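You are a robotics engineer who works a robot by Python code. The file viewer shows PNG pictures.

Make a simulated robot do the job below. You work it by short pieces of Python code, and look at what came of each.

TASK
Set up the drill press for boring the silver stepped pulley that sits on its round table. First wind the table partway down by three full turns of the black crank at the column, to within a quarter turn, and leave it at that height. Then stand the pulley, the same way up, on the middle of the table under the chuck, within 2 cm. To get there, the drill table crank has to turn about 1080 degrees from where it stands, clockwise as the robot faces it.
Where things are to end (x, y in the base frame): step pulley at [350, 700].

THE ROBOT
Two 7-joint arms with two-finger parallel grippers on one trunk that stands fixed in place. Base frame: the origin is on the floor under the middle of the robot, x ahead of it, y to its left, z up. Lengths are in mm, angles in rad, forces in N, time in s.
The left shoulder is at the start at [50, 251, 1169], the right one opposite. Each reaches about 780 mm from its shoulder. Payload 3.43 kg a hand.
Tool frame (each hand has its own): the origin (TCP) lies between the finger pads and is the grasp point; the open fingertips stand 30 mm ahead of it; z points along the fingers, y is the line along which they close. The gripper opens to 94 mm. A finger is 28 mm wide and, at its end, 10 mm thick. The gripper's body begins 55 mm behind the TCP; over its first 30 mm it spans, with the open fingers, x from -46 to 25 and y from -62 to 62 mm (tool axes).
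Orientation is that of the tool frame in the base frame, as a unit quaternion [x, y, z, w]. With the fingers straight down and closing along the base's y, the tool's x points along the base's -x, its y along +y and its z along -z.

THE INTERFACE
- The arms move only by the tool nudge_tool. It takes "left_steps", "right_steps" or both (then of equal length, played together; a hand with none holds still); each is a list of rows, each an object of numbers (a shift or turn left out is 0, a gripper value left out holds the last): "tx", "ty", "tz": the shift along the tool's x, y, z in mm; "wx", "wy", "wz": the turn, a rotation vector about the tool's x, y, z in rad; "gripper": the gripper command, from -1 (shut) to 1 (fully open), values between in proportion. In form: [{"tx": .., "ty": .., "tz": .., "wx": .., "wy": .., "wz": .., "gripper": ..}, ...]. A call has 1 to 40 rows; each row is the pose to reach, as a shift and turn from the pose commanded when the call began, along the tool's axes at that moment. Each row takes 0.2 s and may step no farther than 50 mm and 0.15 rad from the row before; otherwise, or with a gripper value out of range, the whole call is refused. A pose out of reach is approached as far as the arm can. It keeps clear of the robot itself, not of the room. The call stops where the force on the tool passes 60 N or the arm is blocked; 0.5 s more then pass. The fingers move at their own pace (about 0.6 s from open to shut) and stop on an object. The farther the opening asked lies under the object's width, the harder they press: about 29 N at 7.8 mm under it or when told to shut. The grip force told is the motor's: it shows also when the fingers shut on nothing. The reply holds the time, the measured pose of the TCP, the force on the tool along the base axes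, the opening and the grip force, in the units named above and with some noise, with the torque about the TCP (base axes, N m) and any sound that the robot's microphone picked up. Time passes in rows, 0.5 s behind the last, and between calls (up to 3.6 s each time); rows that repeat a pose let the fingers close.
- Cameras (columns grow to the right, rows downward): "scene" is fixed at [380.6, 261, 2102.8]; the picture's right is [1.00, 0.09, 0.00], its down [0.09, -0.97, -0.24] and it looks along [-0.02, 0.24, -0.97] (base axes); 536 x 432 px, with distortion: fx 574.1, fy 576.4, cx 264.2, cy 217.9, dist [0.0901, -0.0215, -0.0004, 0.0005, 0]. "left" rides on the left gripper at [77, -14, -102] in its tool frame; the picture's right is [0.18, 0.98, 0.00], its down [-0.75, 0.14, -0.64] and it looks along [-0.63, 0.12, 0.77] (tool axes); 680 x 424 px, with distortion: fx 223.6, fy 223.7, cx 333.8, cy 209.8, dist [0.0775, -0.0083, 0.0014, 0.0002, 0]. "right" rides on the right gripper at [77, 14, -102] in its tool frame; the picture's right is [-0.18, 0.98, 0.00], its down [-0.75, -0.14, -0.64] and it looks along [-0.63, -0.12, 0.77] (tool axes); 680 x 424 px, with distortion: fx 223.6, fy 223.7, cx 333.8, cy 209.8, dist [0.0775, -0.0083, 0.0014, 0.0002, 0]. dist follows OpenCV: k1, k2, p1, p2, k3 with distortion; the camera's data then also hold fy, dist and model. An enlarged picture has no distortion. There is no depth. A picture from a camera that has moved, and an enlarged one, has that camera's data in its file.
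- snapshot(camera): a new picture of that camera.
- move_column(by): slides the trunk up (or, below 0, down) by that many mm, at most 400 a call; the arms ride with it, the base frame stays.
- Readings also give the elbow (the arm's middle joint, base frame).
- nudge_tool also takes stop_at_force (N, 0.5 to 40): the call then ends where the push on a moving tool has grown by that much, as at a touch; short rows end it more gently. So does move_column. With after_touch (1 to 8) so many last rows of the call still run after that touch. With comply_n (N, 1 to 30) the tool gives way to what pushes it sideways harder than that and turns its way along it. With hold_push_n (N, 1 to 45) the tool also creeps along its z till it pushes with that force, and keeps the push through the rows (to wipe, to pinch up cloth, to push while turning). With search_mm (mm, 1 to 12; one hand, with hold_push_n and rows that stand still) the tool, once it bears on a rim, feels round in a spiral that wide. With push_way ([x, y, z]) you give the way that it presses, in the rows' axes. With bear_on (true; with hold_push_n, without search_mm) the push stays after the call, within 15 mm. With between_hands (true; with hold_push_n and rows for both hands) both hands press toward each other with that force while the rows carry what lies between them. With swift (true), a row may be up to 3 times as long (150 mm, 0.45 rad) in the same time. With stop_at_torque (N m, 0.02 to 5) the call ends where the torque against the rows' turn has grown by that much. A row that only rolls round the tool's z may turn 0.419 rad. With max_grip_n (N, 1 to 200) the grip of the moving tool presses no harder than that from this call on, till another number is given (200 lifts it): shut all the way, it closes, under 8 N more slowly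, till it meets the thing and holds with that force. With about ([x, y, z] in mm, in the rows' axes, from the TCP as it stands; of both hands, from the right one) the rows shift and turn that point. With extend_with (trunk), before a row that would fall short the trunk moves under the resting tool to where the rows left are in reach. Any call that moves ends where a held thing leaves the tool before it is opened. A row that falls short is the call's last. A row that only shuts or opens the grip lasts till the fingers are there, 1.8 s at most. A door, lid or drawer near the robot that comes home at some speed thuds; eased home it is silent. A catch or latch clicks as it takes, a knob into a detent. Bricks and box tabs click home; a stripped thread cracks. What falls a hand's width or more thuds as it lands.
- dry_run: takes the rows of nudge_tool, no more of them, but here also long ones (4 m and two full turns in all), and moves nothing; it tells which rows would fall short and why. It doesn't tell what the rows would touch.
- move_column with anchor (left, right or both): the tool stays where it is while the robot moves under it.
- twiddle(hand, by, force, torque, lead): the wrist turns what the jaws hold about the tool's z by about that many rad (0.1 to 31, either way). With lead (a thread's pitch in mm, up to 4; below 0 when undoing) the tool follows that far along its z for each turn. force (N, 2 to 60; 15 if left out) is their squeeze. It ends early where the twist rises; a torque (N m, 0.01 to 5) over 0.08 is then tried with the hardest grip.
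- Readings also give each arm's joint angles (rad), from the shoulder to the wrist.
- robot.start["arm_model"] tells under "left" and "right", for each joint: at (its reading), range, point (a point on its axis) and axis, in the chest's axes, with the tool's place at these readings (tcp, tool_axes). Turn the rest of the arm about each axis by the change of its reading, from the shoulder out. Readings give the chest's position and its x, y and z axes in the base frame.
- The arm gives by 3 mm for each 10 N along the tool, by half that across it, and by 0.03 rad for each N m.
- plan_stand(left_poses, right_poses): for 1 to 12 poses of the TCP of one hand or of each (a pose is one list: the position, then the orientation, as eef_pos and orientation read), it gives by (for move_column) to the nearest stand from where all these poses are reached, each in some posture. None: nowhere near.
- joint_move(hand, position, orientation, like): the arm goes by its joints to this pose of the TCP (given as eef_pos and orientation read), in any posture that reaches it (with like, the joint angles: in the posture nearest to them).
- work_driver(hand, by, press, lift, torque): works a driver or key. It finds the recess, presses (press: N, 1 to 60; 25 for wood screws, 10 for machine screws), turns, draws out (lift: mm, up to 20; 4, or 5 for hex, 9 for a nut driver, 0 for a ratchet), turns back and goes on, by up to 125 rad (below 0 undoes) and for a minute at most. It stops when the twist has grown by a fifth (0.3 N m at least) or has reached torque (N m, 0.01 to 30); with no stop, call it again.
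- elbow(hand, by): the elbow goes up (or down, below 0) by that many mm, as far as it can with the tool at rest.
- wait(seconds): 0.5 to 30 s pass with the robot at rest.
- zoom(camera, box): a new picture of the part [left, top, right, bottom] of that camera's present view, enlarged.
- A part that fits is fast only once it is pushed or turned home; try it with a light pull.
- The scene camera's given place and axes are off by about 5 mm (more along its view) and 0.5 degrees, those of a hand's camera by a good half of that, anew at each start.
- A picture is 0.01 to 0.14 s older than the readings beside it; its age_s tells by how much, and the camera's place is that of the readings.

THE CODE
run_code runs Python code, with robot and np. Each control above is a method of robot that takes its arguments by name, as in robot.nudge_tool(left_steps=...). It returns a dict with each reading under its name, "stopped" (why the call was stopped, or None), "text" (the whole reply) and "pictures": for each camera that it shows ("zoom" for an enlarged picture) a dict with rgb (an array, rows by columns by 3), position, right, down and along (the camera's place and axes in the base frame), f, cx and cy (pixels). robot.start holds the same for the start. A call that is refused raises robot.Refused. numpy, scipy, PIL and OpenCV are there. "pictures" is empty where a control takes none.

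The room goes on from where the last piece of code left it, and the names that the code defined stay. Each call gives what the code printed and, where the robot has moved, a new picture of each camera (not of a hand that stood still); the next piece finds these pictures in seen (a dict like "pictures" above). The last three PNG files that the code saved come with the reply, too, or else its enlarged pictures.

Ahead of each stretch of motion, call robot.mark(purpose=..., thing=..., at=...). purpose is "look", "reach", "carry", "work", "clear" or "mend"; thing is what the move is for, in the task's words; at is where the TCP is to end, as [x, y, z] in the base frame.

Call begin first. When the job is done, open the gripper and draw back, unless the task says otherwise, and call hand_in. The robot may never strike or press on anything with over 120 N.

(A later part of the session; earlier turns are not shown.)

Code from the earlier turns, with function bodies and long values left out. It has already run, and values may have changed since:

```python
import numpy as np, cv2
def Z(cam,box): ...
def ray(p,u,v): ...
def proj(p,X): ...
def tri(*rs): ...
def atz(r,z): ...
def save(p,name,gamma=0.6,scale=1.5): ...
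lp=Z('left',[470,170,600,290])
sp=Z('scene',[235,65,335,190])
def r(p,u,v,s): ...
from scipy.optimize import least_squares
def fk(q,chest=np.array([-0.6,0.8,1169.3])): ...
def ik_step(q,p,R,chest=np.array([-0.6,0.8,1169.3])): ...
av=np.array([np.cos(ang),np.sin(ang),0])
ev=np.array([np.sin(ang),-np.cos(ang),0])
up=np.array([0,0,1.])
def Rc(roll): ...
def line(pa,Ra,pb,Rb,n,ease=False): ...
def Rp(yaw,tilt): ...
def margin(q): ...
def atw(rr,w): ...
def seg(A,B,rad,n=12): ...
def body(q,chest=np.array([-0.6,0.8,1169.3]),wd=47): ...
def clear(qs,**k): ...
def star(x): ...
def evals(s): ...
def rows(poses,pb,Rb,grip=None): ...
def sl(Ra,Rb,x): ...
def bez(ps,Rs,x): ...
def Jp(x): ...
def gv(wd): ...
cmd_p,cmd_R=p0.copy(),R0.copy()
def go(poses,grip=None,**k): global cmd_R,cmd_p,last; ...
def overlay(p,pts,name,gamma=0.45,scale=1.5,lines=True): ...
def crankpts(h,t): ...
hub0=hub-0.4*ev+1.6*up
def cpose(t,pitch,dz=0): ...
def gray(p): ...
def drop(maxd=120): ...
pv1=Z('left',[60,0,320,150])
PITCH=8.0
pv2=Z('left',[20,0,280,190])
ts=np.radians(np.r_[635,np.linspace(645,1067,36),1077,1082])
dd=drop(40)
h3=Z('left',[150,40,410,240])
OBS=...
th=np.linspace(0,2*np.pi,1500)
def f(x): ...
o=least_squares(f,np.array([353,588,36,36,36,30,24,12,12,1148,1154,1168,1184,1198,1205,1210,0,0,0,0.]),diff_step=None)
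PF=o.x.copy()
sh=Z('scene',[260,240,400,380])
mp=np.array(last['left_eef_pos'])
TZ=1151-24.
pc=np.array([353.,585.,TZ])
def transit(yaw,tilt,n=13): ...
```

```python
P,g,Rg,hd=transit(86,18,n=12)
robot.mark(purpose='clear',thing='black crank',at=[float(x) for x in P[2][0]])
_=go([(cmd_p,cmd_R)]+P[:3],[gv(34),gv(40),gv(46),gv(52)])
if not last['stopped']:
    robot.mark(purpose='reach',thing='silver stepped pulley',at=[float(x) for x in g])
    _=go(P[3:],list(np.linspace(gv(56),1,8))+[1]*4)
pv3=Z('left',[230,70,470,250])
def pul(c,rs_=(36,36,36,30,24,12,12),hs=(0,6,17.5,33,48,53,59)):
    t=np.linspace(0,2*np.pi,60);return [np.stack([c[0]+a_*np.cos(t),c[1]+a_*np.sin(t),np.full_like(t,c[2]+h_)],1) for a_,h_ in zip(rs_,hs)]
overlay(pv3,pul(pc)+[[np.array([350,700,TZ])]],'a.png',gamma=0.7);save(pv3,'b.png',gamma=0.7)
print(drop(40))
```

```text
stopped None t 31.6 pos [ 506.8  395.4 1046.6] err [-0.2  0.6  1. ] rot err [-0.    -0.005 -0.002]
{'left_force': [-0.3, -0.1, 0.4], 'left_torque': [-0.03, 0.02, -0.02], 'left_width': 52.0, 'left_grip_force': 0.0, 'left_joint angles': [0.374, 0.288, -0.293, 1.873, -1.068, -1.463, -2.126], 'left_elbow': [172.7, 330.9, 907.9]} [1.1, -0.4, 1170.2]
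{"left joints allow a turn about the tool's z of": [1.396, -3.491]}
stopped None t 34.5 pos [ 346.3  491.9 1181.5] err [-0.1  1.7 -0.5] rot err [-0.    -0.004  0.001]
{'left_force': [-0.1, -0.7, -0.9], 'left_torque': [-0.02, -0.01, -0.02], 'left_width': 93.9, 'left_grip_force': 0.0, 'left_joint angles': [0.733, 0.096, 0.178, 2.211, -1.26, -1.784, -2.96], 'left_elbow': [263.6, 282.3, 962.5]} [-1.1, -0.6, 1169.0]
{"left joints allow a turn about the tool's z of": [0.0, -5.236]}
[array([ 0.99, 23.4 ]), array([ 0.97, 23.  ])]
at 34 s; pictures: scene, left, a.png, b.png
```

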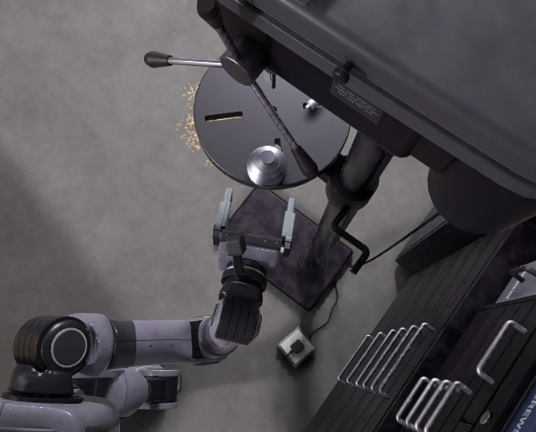

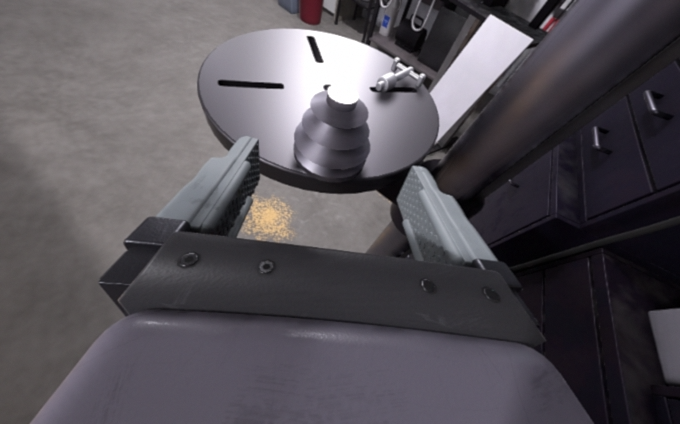

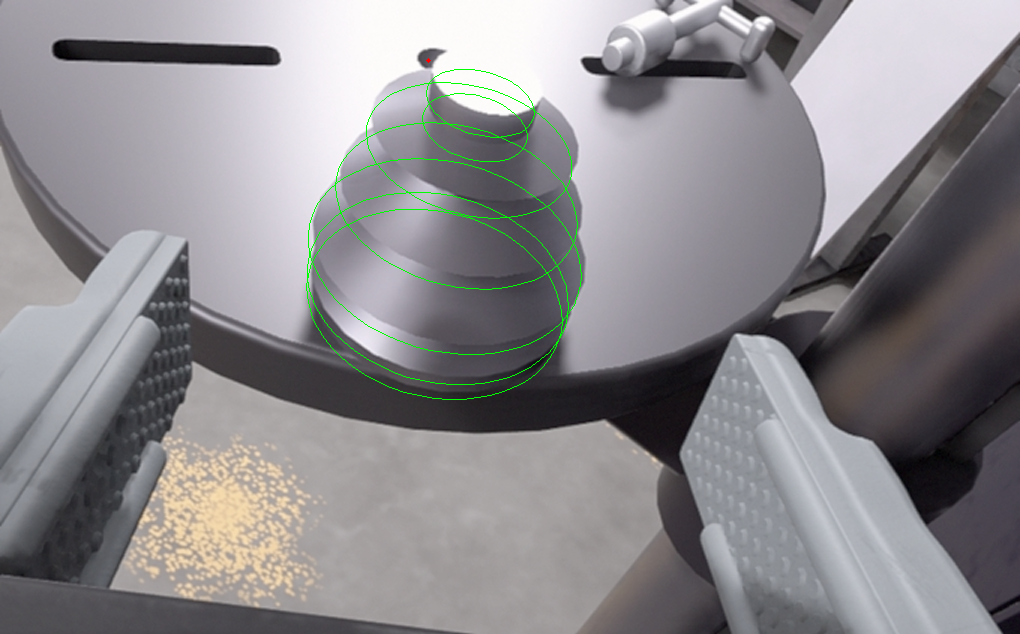

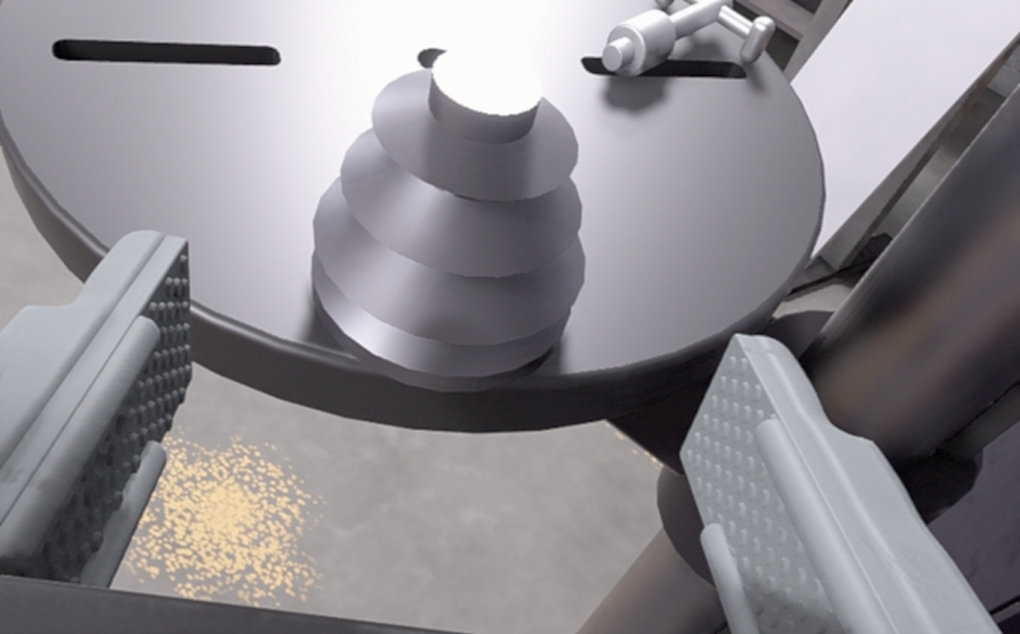

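```python
OB2=OBS+[(pv3,1.5,23.6,0,[(360,360),(410,385),(460,391),(510,381),(545,360)]),
(pv3,1.5,23.6,1,[(313,280),(335,325),(380,360),(440,376),(490,375),(540,357),(568,320)]),
(pv3,1.5,23.6,2,[(314,230),(330,277),(370,317),(420,339),(480,346),(540,332),(575,300),(585,265)]),
(pv3,1.5,23.6,3,[(342,175),(357,218),(400,256),(450,274),(500,277),(555,260),(581,215)]),
(pv3,1.5,23.6,4,[(372,115),(388,153),(430,185),(490,201),(545,194),(578,150),(395,79)]),
(pv3,1.5,23.6,5,[(440,123),(470,139),(500,143),(528,134)]),
(pv3,1.5,23.6,6,[(433,70),(445,95),(470,110),(500,115),(530,109),(543,92)])]
cams=[pv1,pv2,pv3,lp,sp];sig=[1.5,1.5,1.5,4,4]
def f(x):
    e=[]
    for p,scl,dr,k,pts in OB2:
        i=[j for j,c_ in enumerate(cams) if c_ is p][0]
        C=np.stack([x[0]+x[2+k]*np.cos(th),x[1]+x[2+k]*np.sin(th),np.full_like(th,x[9+k]-dr)],1)+x[16+3*i:19+3*i]
        uv=(proj(p,C)+0.5)*scl-0.5;mmpp=((C.mean(0)-p['position'])@p['along'])/p['f']/scl
        for u,v in pts:
            j=np.linalg.norm(uv[:-1]-[u,v],axis=1).argmin();t_=uv[j+1]-uv[j];t_/=np.linalg.norm(t_);d_=np.array([u,v])-uv[j]
            e.append((t_[0]*d_[1]-t_[1]*d_[0])*mmpp/0.5)
    return e+list(x[16:]/np.repeat(sig,3))+[3*(x[2]-x[3]),3*(x[7]-x[8])]
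o=least_squares(f,np.r_[354,586,36,36,36,30,24,12,12,1150,1156,1169,1185,1200,1207,1214,np.zeros(15)])
print(o.x[:2],o.x[2:9],o.x[9]-23.6,o.x[9:16]-o.x[9],o.x[16:].reshape(-1,3),np.abs(o.fun).max(),np.sqrt(np.mean(o.fun**2)))
PF=o.x.copy();TZ=PF[9]-23.6;off3=PF[22:25]
sl_=[atz(r(pv3,*q_,1.5),TZ+off3[2])-off3 for q_ in [(52,49),(281,56),(581,64),(745,72)]]
print(sl_,(sl_[0]+sl_[3])/2,(sl_[1]+sl_[2])/2)
print('hole by scene',atz(r(sp,455,269,2),PF[9]+PF[30])-PF[28:31],'by left',atz(r(lp,685,250,1.5),PF[9]+PF[27])-PF[25:28])
print('key tip',atz(r(pv3,613,57,1.5),TZ+10))
pv4=Z('left',[190,20,450,200]);save(pv4,'a.png',gamma=0.8)
```

```text
[353.091 586.19 ] [35.613 35.913 35.746 29.698 23.928 11.936 12.065] 1127.9404624032868 [ 0.     5.886 17.93  34.105 49.812 55.068 61.664] [[-0.408 -0.024  0.406]
 [-0.297 -0.26  -1.411]
 [ 0.68  -0.427  0.759]
 [-3.131  3.012  1.144]
 [ 3.312  2.041  0.599]] 2.5797667187158306 0.6111238843691011
[array([ 231.898,  668.89 , 1127.94 ]), array([ 299.644,  685.151, 1127.94 ]), array([ 406.209,  711.49 , 1127.94 ]), array([ 474.937,  725.977, 1127.94 ])] [ 353.417  697.433 1127.94 ] [ 352.926  698.321 1127.94 ]
hole by scene [ 353.936  699.359 1151.54 ] by left [ 351.875  699.549 1151.54 ]
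key tip [ 414.94   702.261 1137.94 ]
at 34 s; pictures: a.png
```

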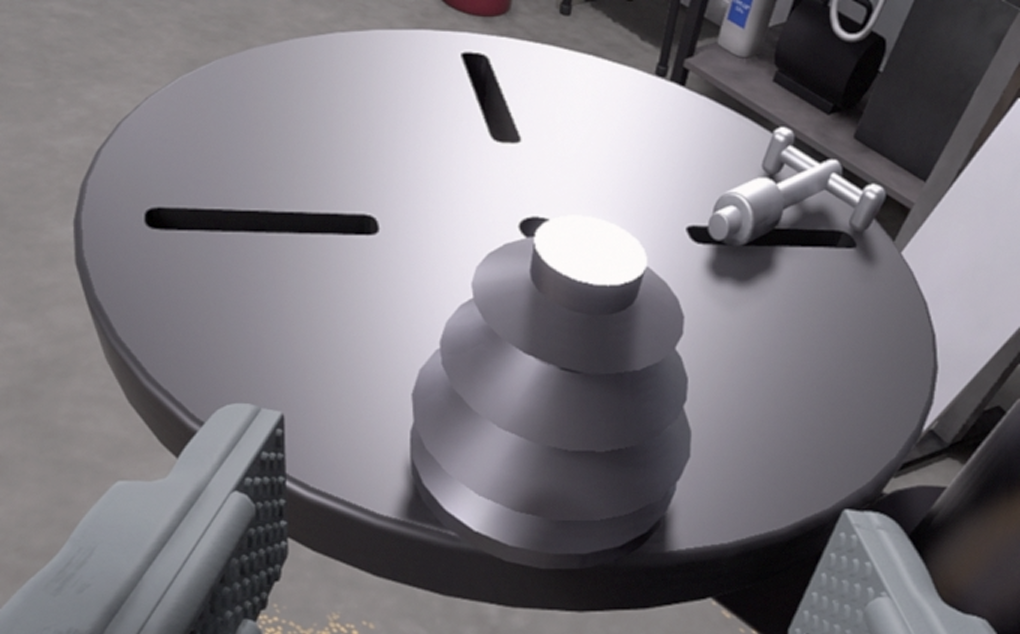

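```python
pc=np.array([353.3,586.,1128.]);tc=np.array([352.5,699.,1128.])
g=pc+42.5*up-3*hd
robot.mark(purpose='reach',thing='silver stepped pulley',at=[float(x) for x in g])
P=line(cmd_p,cmd_R,g,Rg,5,ease=True)
_=go(P+[P[-1]],[1,1,1,gv(90),gv(84),-1],max_grip_n=200)
pv5=Z('left',[200,60,470,270]);overlay(pv5,pul(pc,hs=(0,6,18,34,50,55,62)),'a.png',gamma=0.7)
```

```text
stopped None t 37.1 pos [ 353.   583.2 1171.8] err [-0.1  0.2  1.3] rot err [-0.001 -0.002  0.   ]
{'left_force': [0.2, 0.5, 2.3], 'left_torque': [-0.02, 0.02, 0.0], 'left_width': 59.1, 'left_grip_force': 28.7, 'left_joint angles': [0.726, 0.227, 0.417, 2.07, -1.021, -1.62, -2.916], 'left_elbow': [253.9, 329.0, 964.9]} [-1.2, -0.6, 1169.0]
{"left joints allow a turn about the tool's z of": [0.349, -5.236]}
at 37 s; pictures: scene, left, a.png
```

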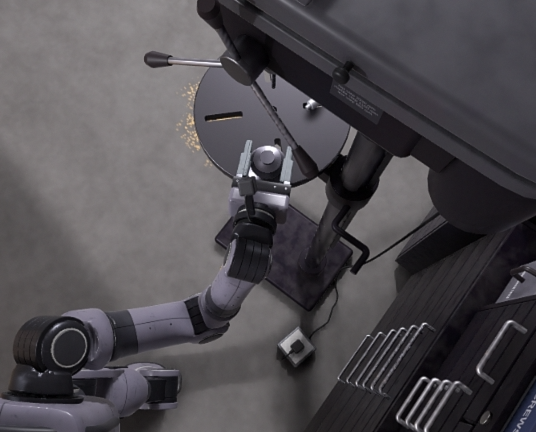

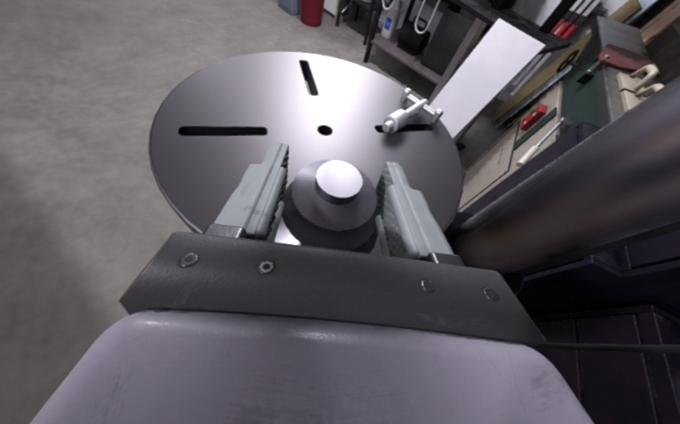

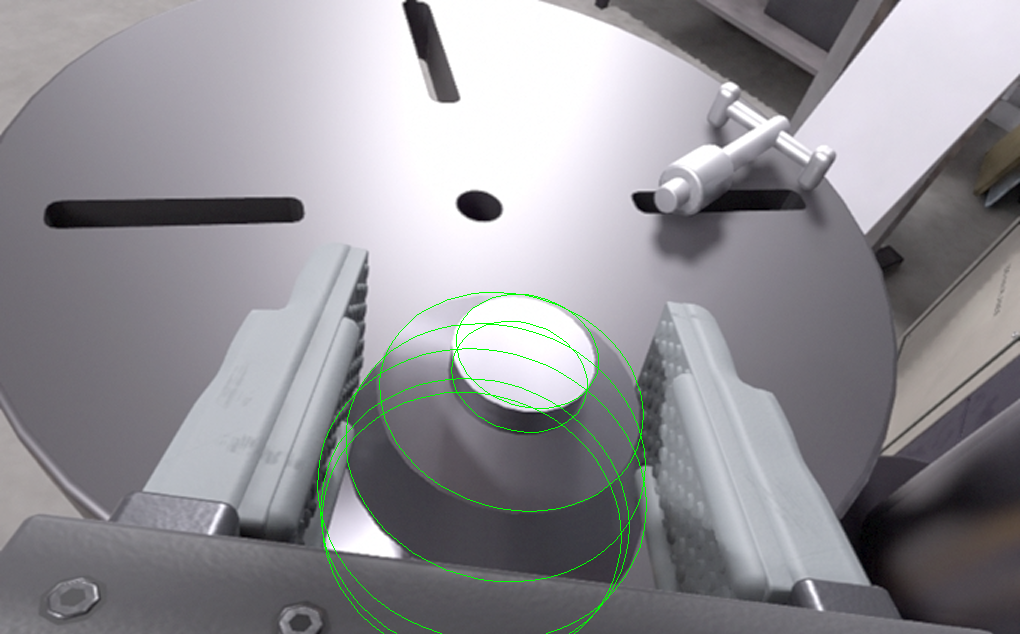

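```python
hole=atz(r(pv5,479,206,1.5),1128);print('hole',hole,'key',atz(r(pv5,668,198,1.5),1138))
tc=(tc+hole)/2
tg=g+(tc-pc)
robot.mark(purpose='carry',thing='silver stepped pulley',at=[float(x) for x in tg])
P=[(g+(tg-g)*x+h_*up,Rg) for x,h_ in [(0,4),(0.02,9),(0.1,12),(0.24,12),(0.41,12),(0.58,12),(0.75,12),(0.89,11),(0.97,10),(1,9)]]
_=go(P)
pv6=Z('left',[200,60,470,270]);overlay(pv6,pul(np.array(last['left_eef_pos'])-(g-pc)-1.3*up,hs=(0,6,18,34,50,55,62)),'a.png',gamma=0.7)
s6=Z('scene',[225,50,335,160]);save(s6,'b.png',scale=2)
```

```text
hole [ 352.961  696.742 1128.   ] key [ 414.291  701.046 1138.   ]
stopped None t 39.6 pos [ 352.6  694.4 1179.6] err [ 0.1 -0.5  0.1] rot err [-0.001 -0.001  0.004]
{'left_force': [1.0, -0.5, -2.7], 'left_torque': [-0.02, -0.01, -0.02], 'left_width': 59.4, 'left_grip_force': 28.3, 'left_joint angles': [0.705, 0.562, 0.515, 1.789, -0.7, -1.546, -2.791], 'left_elbow': [223.2, 416.3, 994.8]} [0.1, 0.6, 1169.3]
{"left joints allow a turn about the tool's z of": [1.047, -6.283]}
at 40 s; pictures: scene, left, a.png, b.png
```

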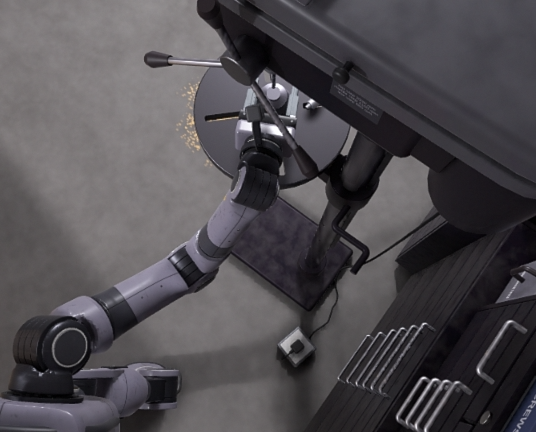

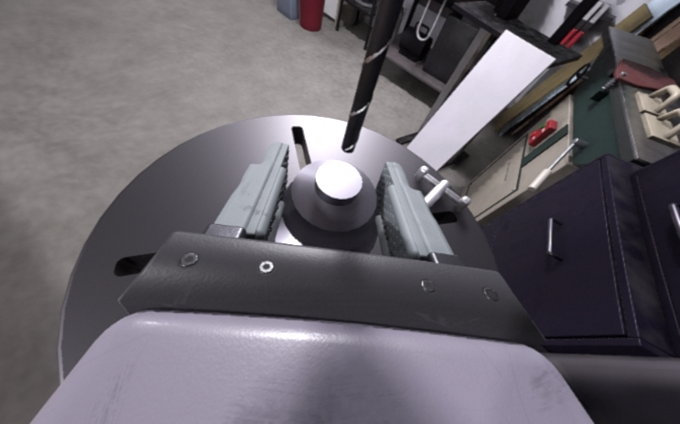

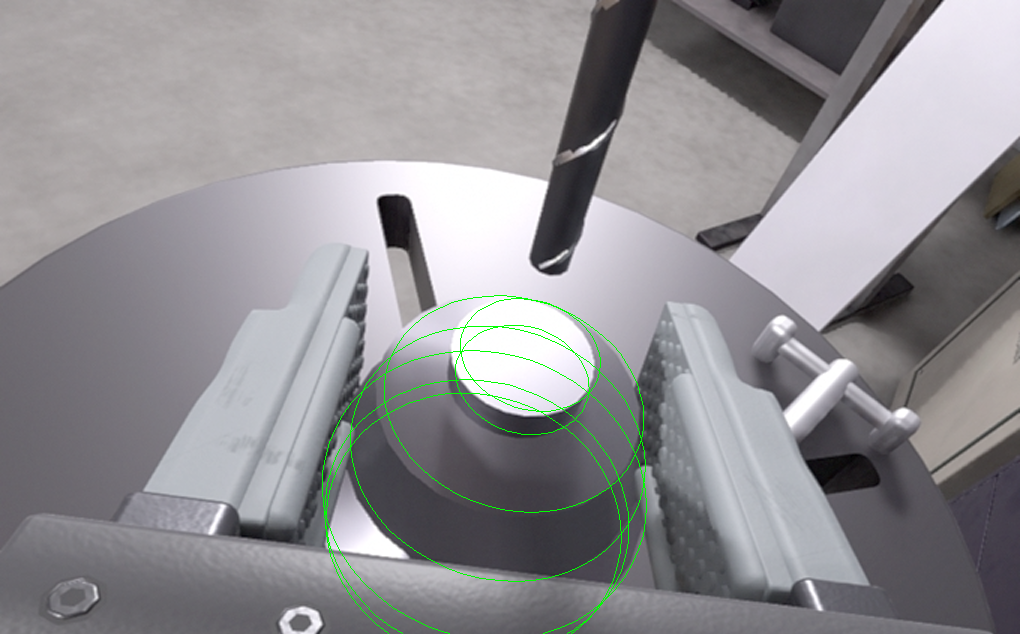

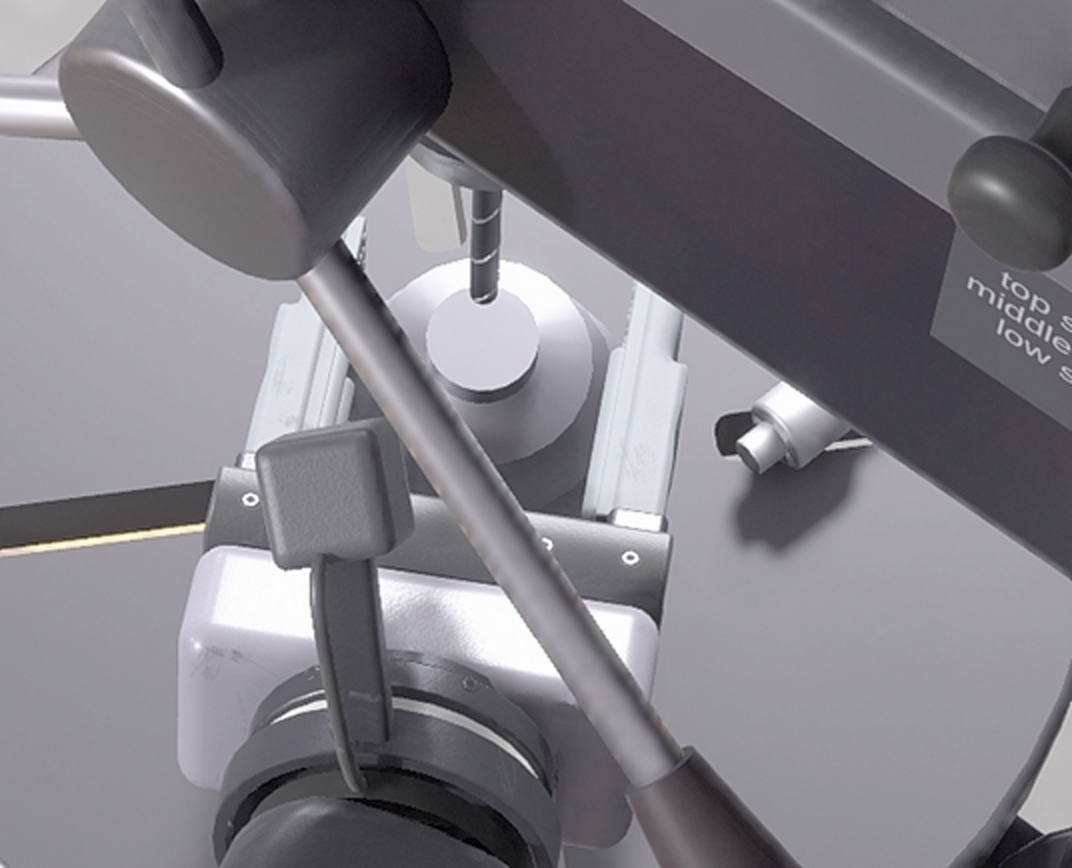

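```python
_=go([(tg+h_*up,Rg) for h_ in (5,2,0.3,-0.5)],stop_at_force=6)
```

```text
stopped None t 40.5 pos [ 352.3  695.8 1171.7] err [-0.2  0.9  1.7] rot err [-0.    -0.003  0.005]
{'left_force': [0.9, 1.6, 1.1], 'left_torque': [-0.11, 0.06, 0.0], 'left_width': 59.4, 'left_grip_force': 28.9, 'left_joint angles': [0.682, 0.553, 0.529, 1.791, -0.698, -1.531, -2.779], 'left_elbow': [220.4, 417.2, 988.9]} [-0.1, 0.2, 1169.4]
{"left joints allow a turn about the tool's z of": [1.047, -6.283]}
at 41 s; pictures: scene, left
```

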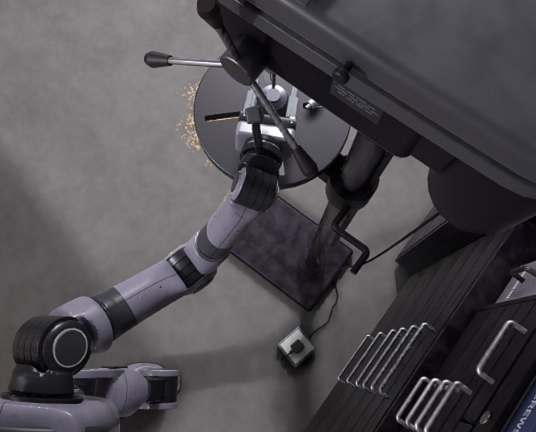

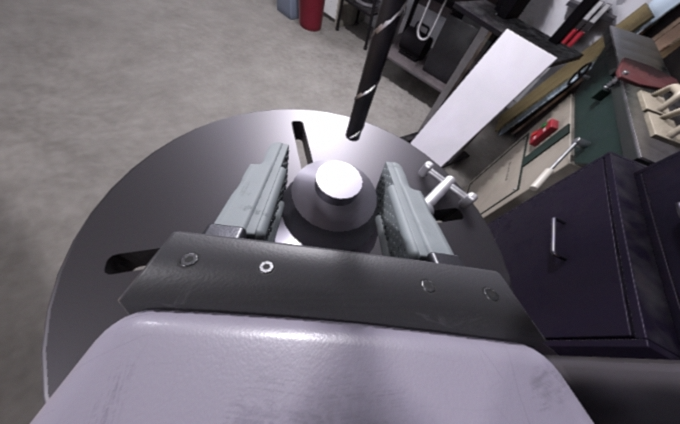

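```python
A=cmd_p.copy();E=A-195*hd+14*up
robot.mark(purpose='clear',thing='silver stepped pulley',at=[float(x) for x in E])
P=[(A,Rg)]+[(A-d_*hd+h_*up,Rg) for d_,h_ in [(10,3),(30,8),(60,12),(95,14),(130,14),(162,14),(185,14),(195,14)]]
_=go(P,[gv(78),gv(78),gv(78),gv(82),1,1,1,1,1])
pv7=Z('left',[220,10,440,160]);overlay(pv7,pul(tc,hs=(0,6,18,34,50,55,62)),'a.png',gamma=0.8)
s7=Z('scene',[180,40,400,290]);overlay(s7,[crankpts(hub0-24*up,0),[np.array([350,700,1190.])]],'b.png',gamma=0.6,scale=2)
print(drop(40)[0])
```

```text
stopped None t 43.6 pos [ 339.6  501.3 1184.4] err [0.7 0.9 0.4] rot err [-0.003 -0.002 -0.002]
{'left_force': [0.2, 0.3, 0.7], 'left_torque': [-0.02, -0.02, -0.02], 'left_width': 93.8, 'left_grip_force': 0.1, 'left_joint angles': [0.716, 0.215, 0.159, 2.229, -1.176, -1.876, -2.95], 'left_elbow': [254.3, 317.1, 965.3]} [0.0, 0.3, 1169.1]
{"left joints allow a turn about the tool's z of": [0.0, -5.585]}
[ 0.99 23.4 ]
at 44 s; pictures: scene, left, a.png, b.png
```

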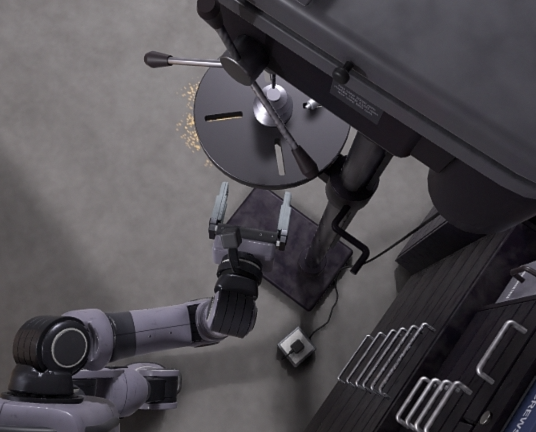

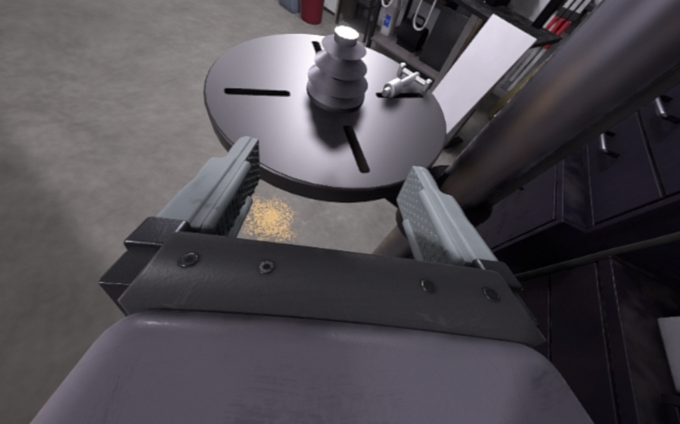

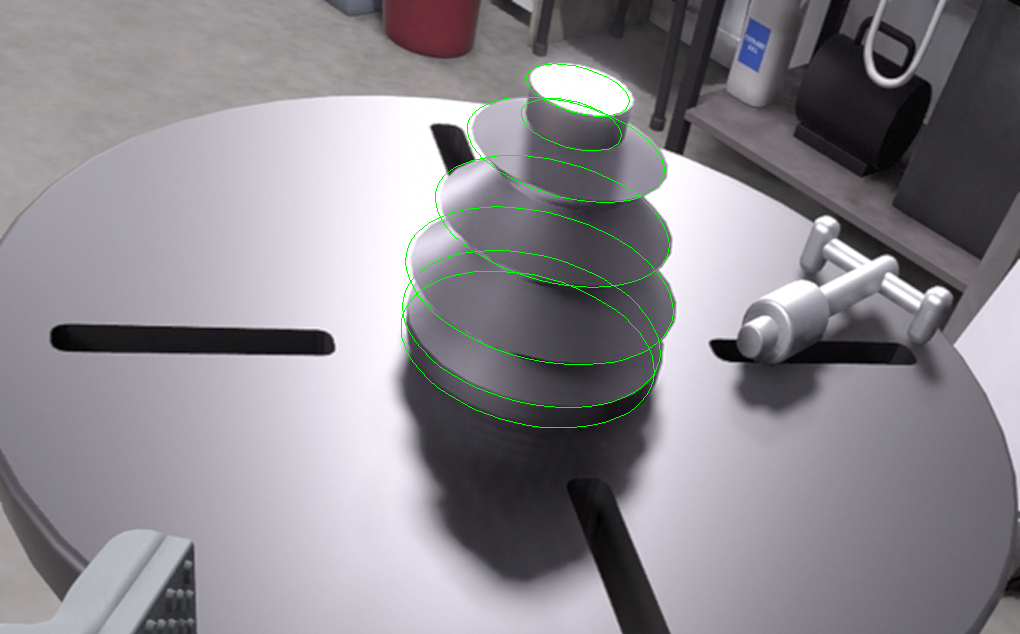

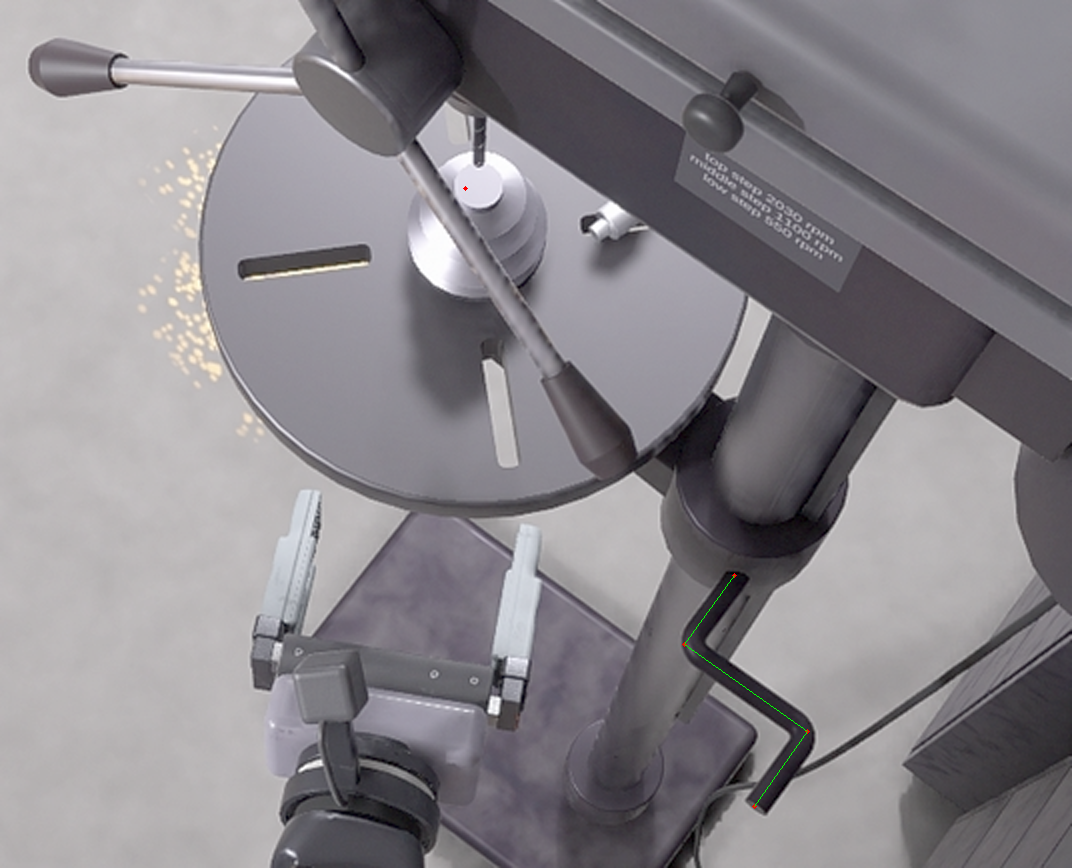

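Request:
hand_in()

```text
Handed in.
```

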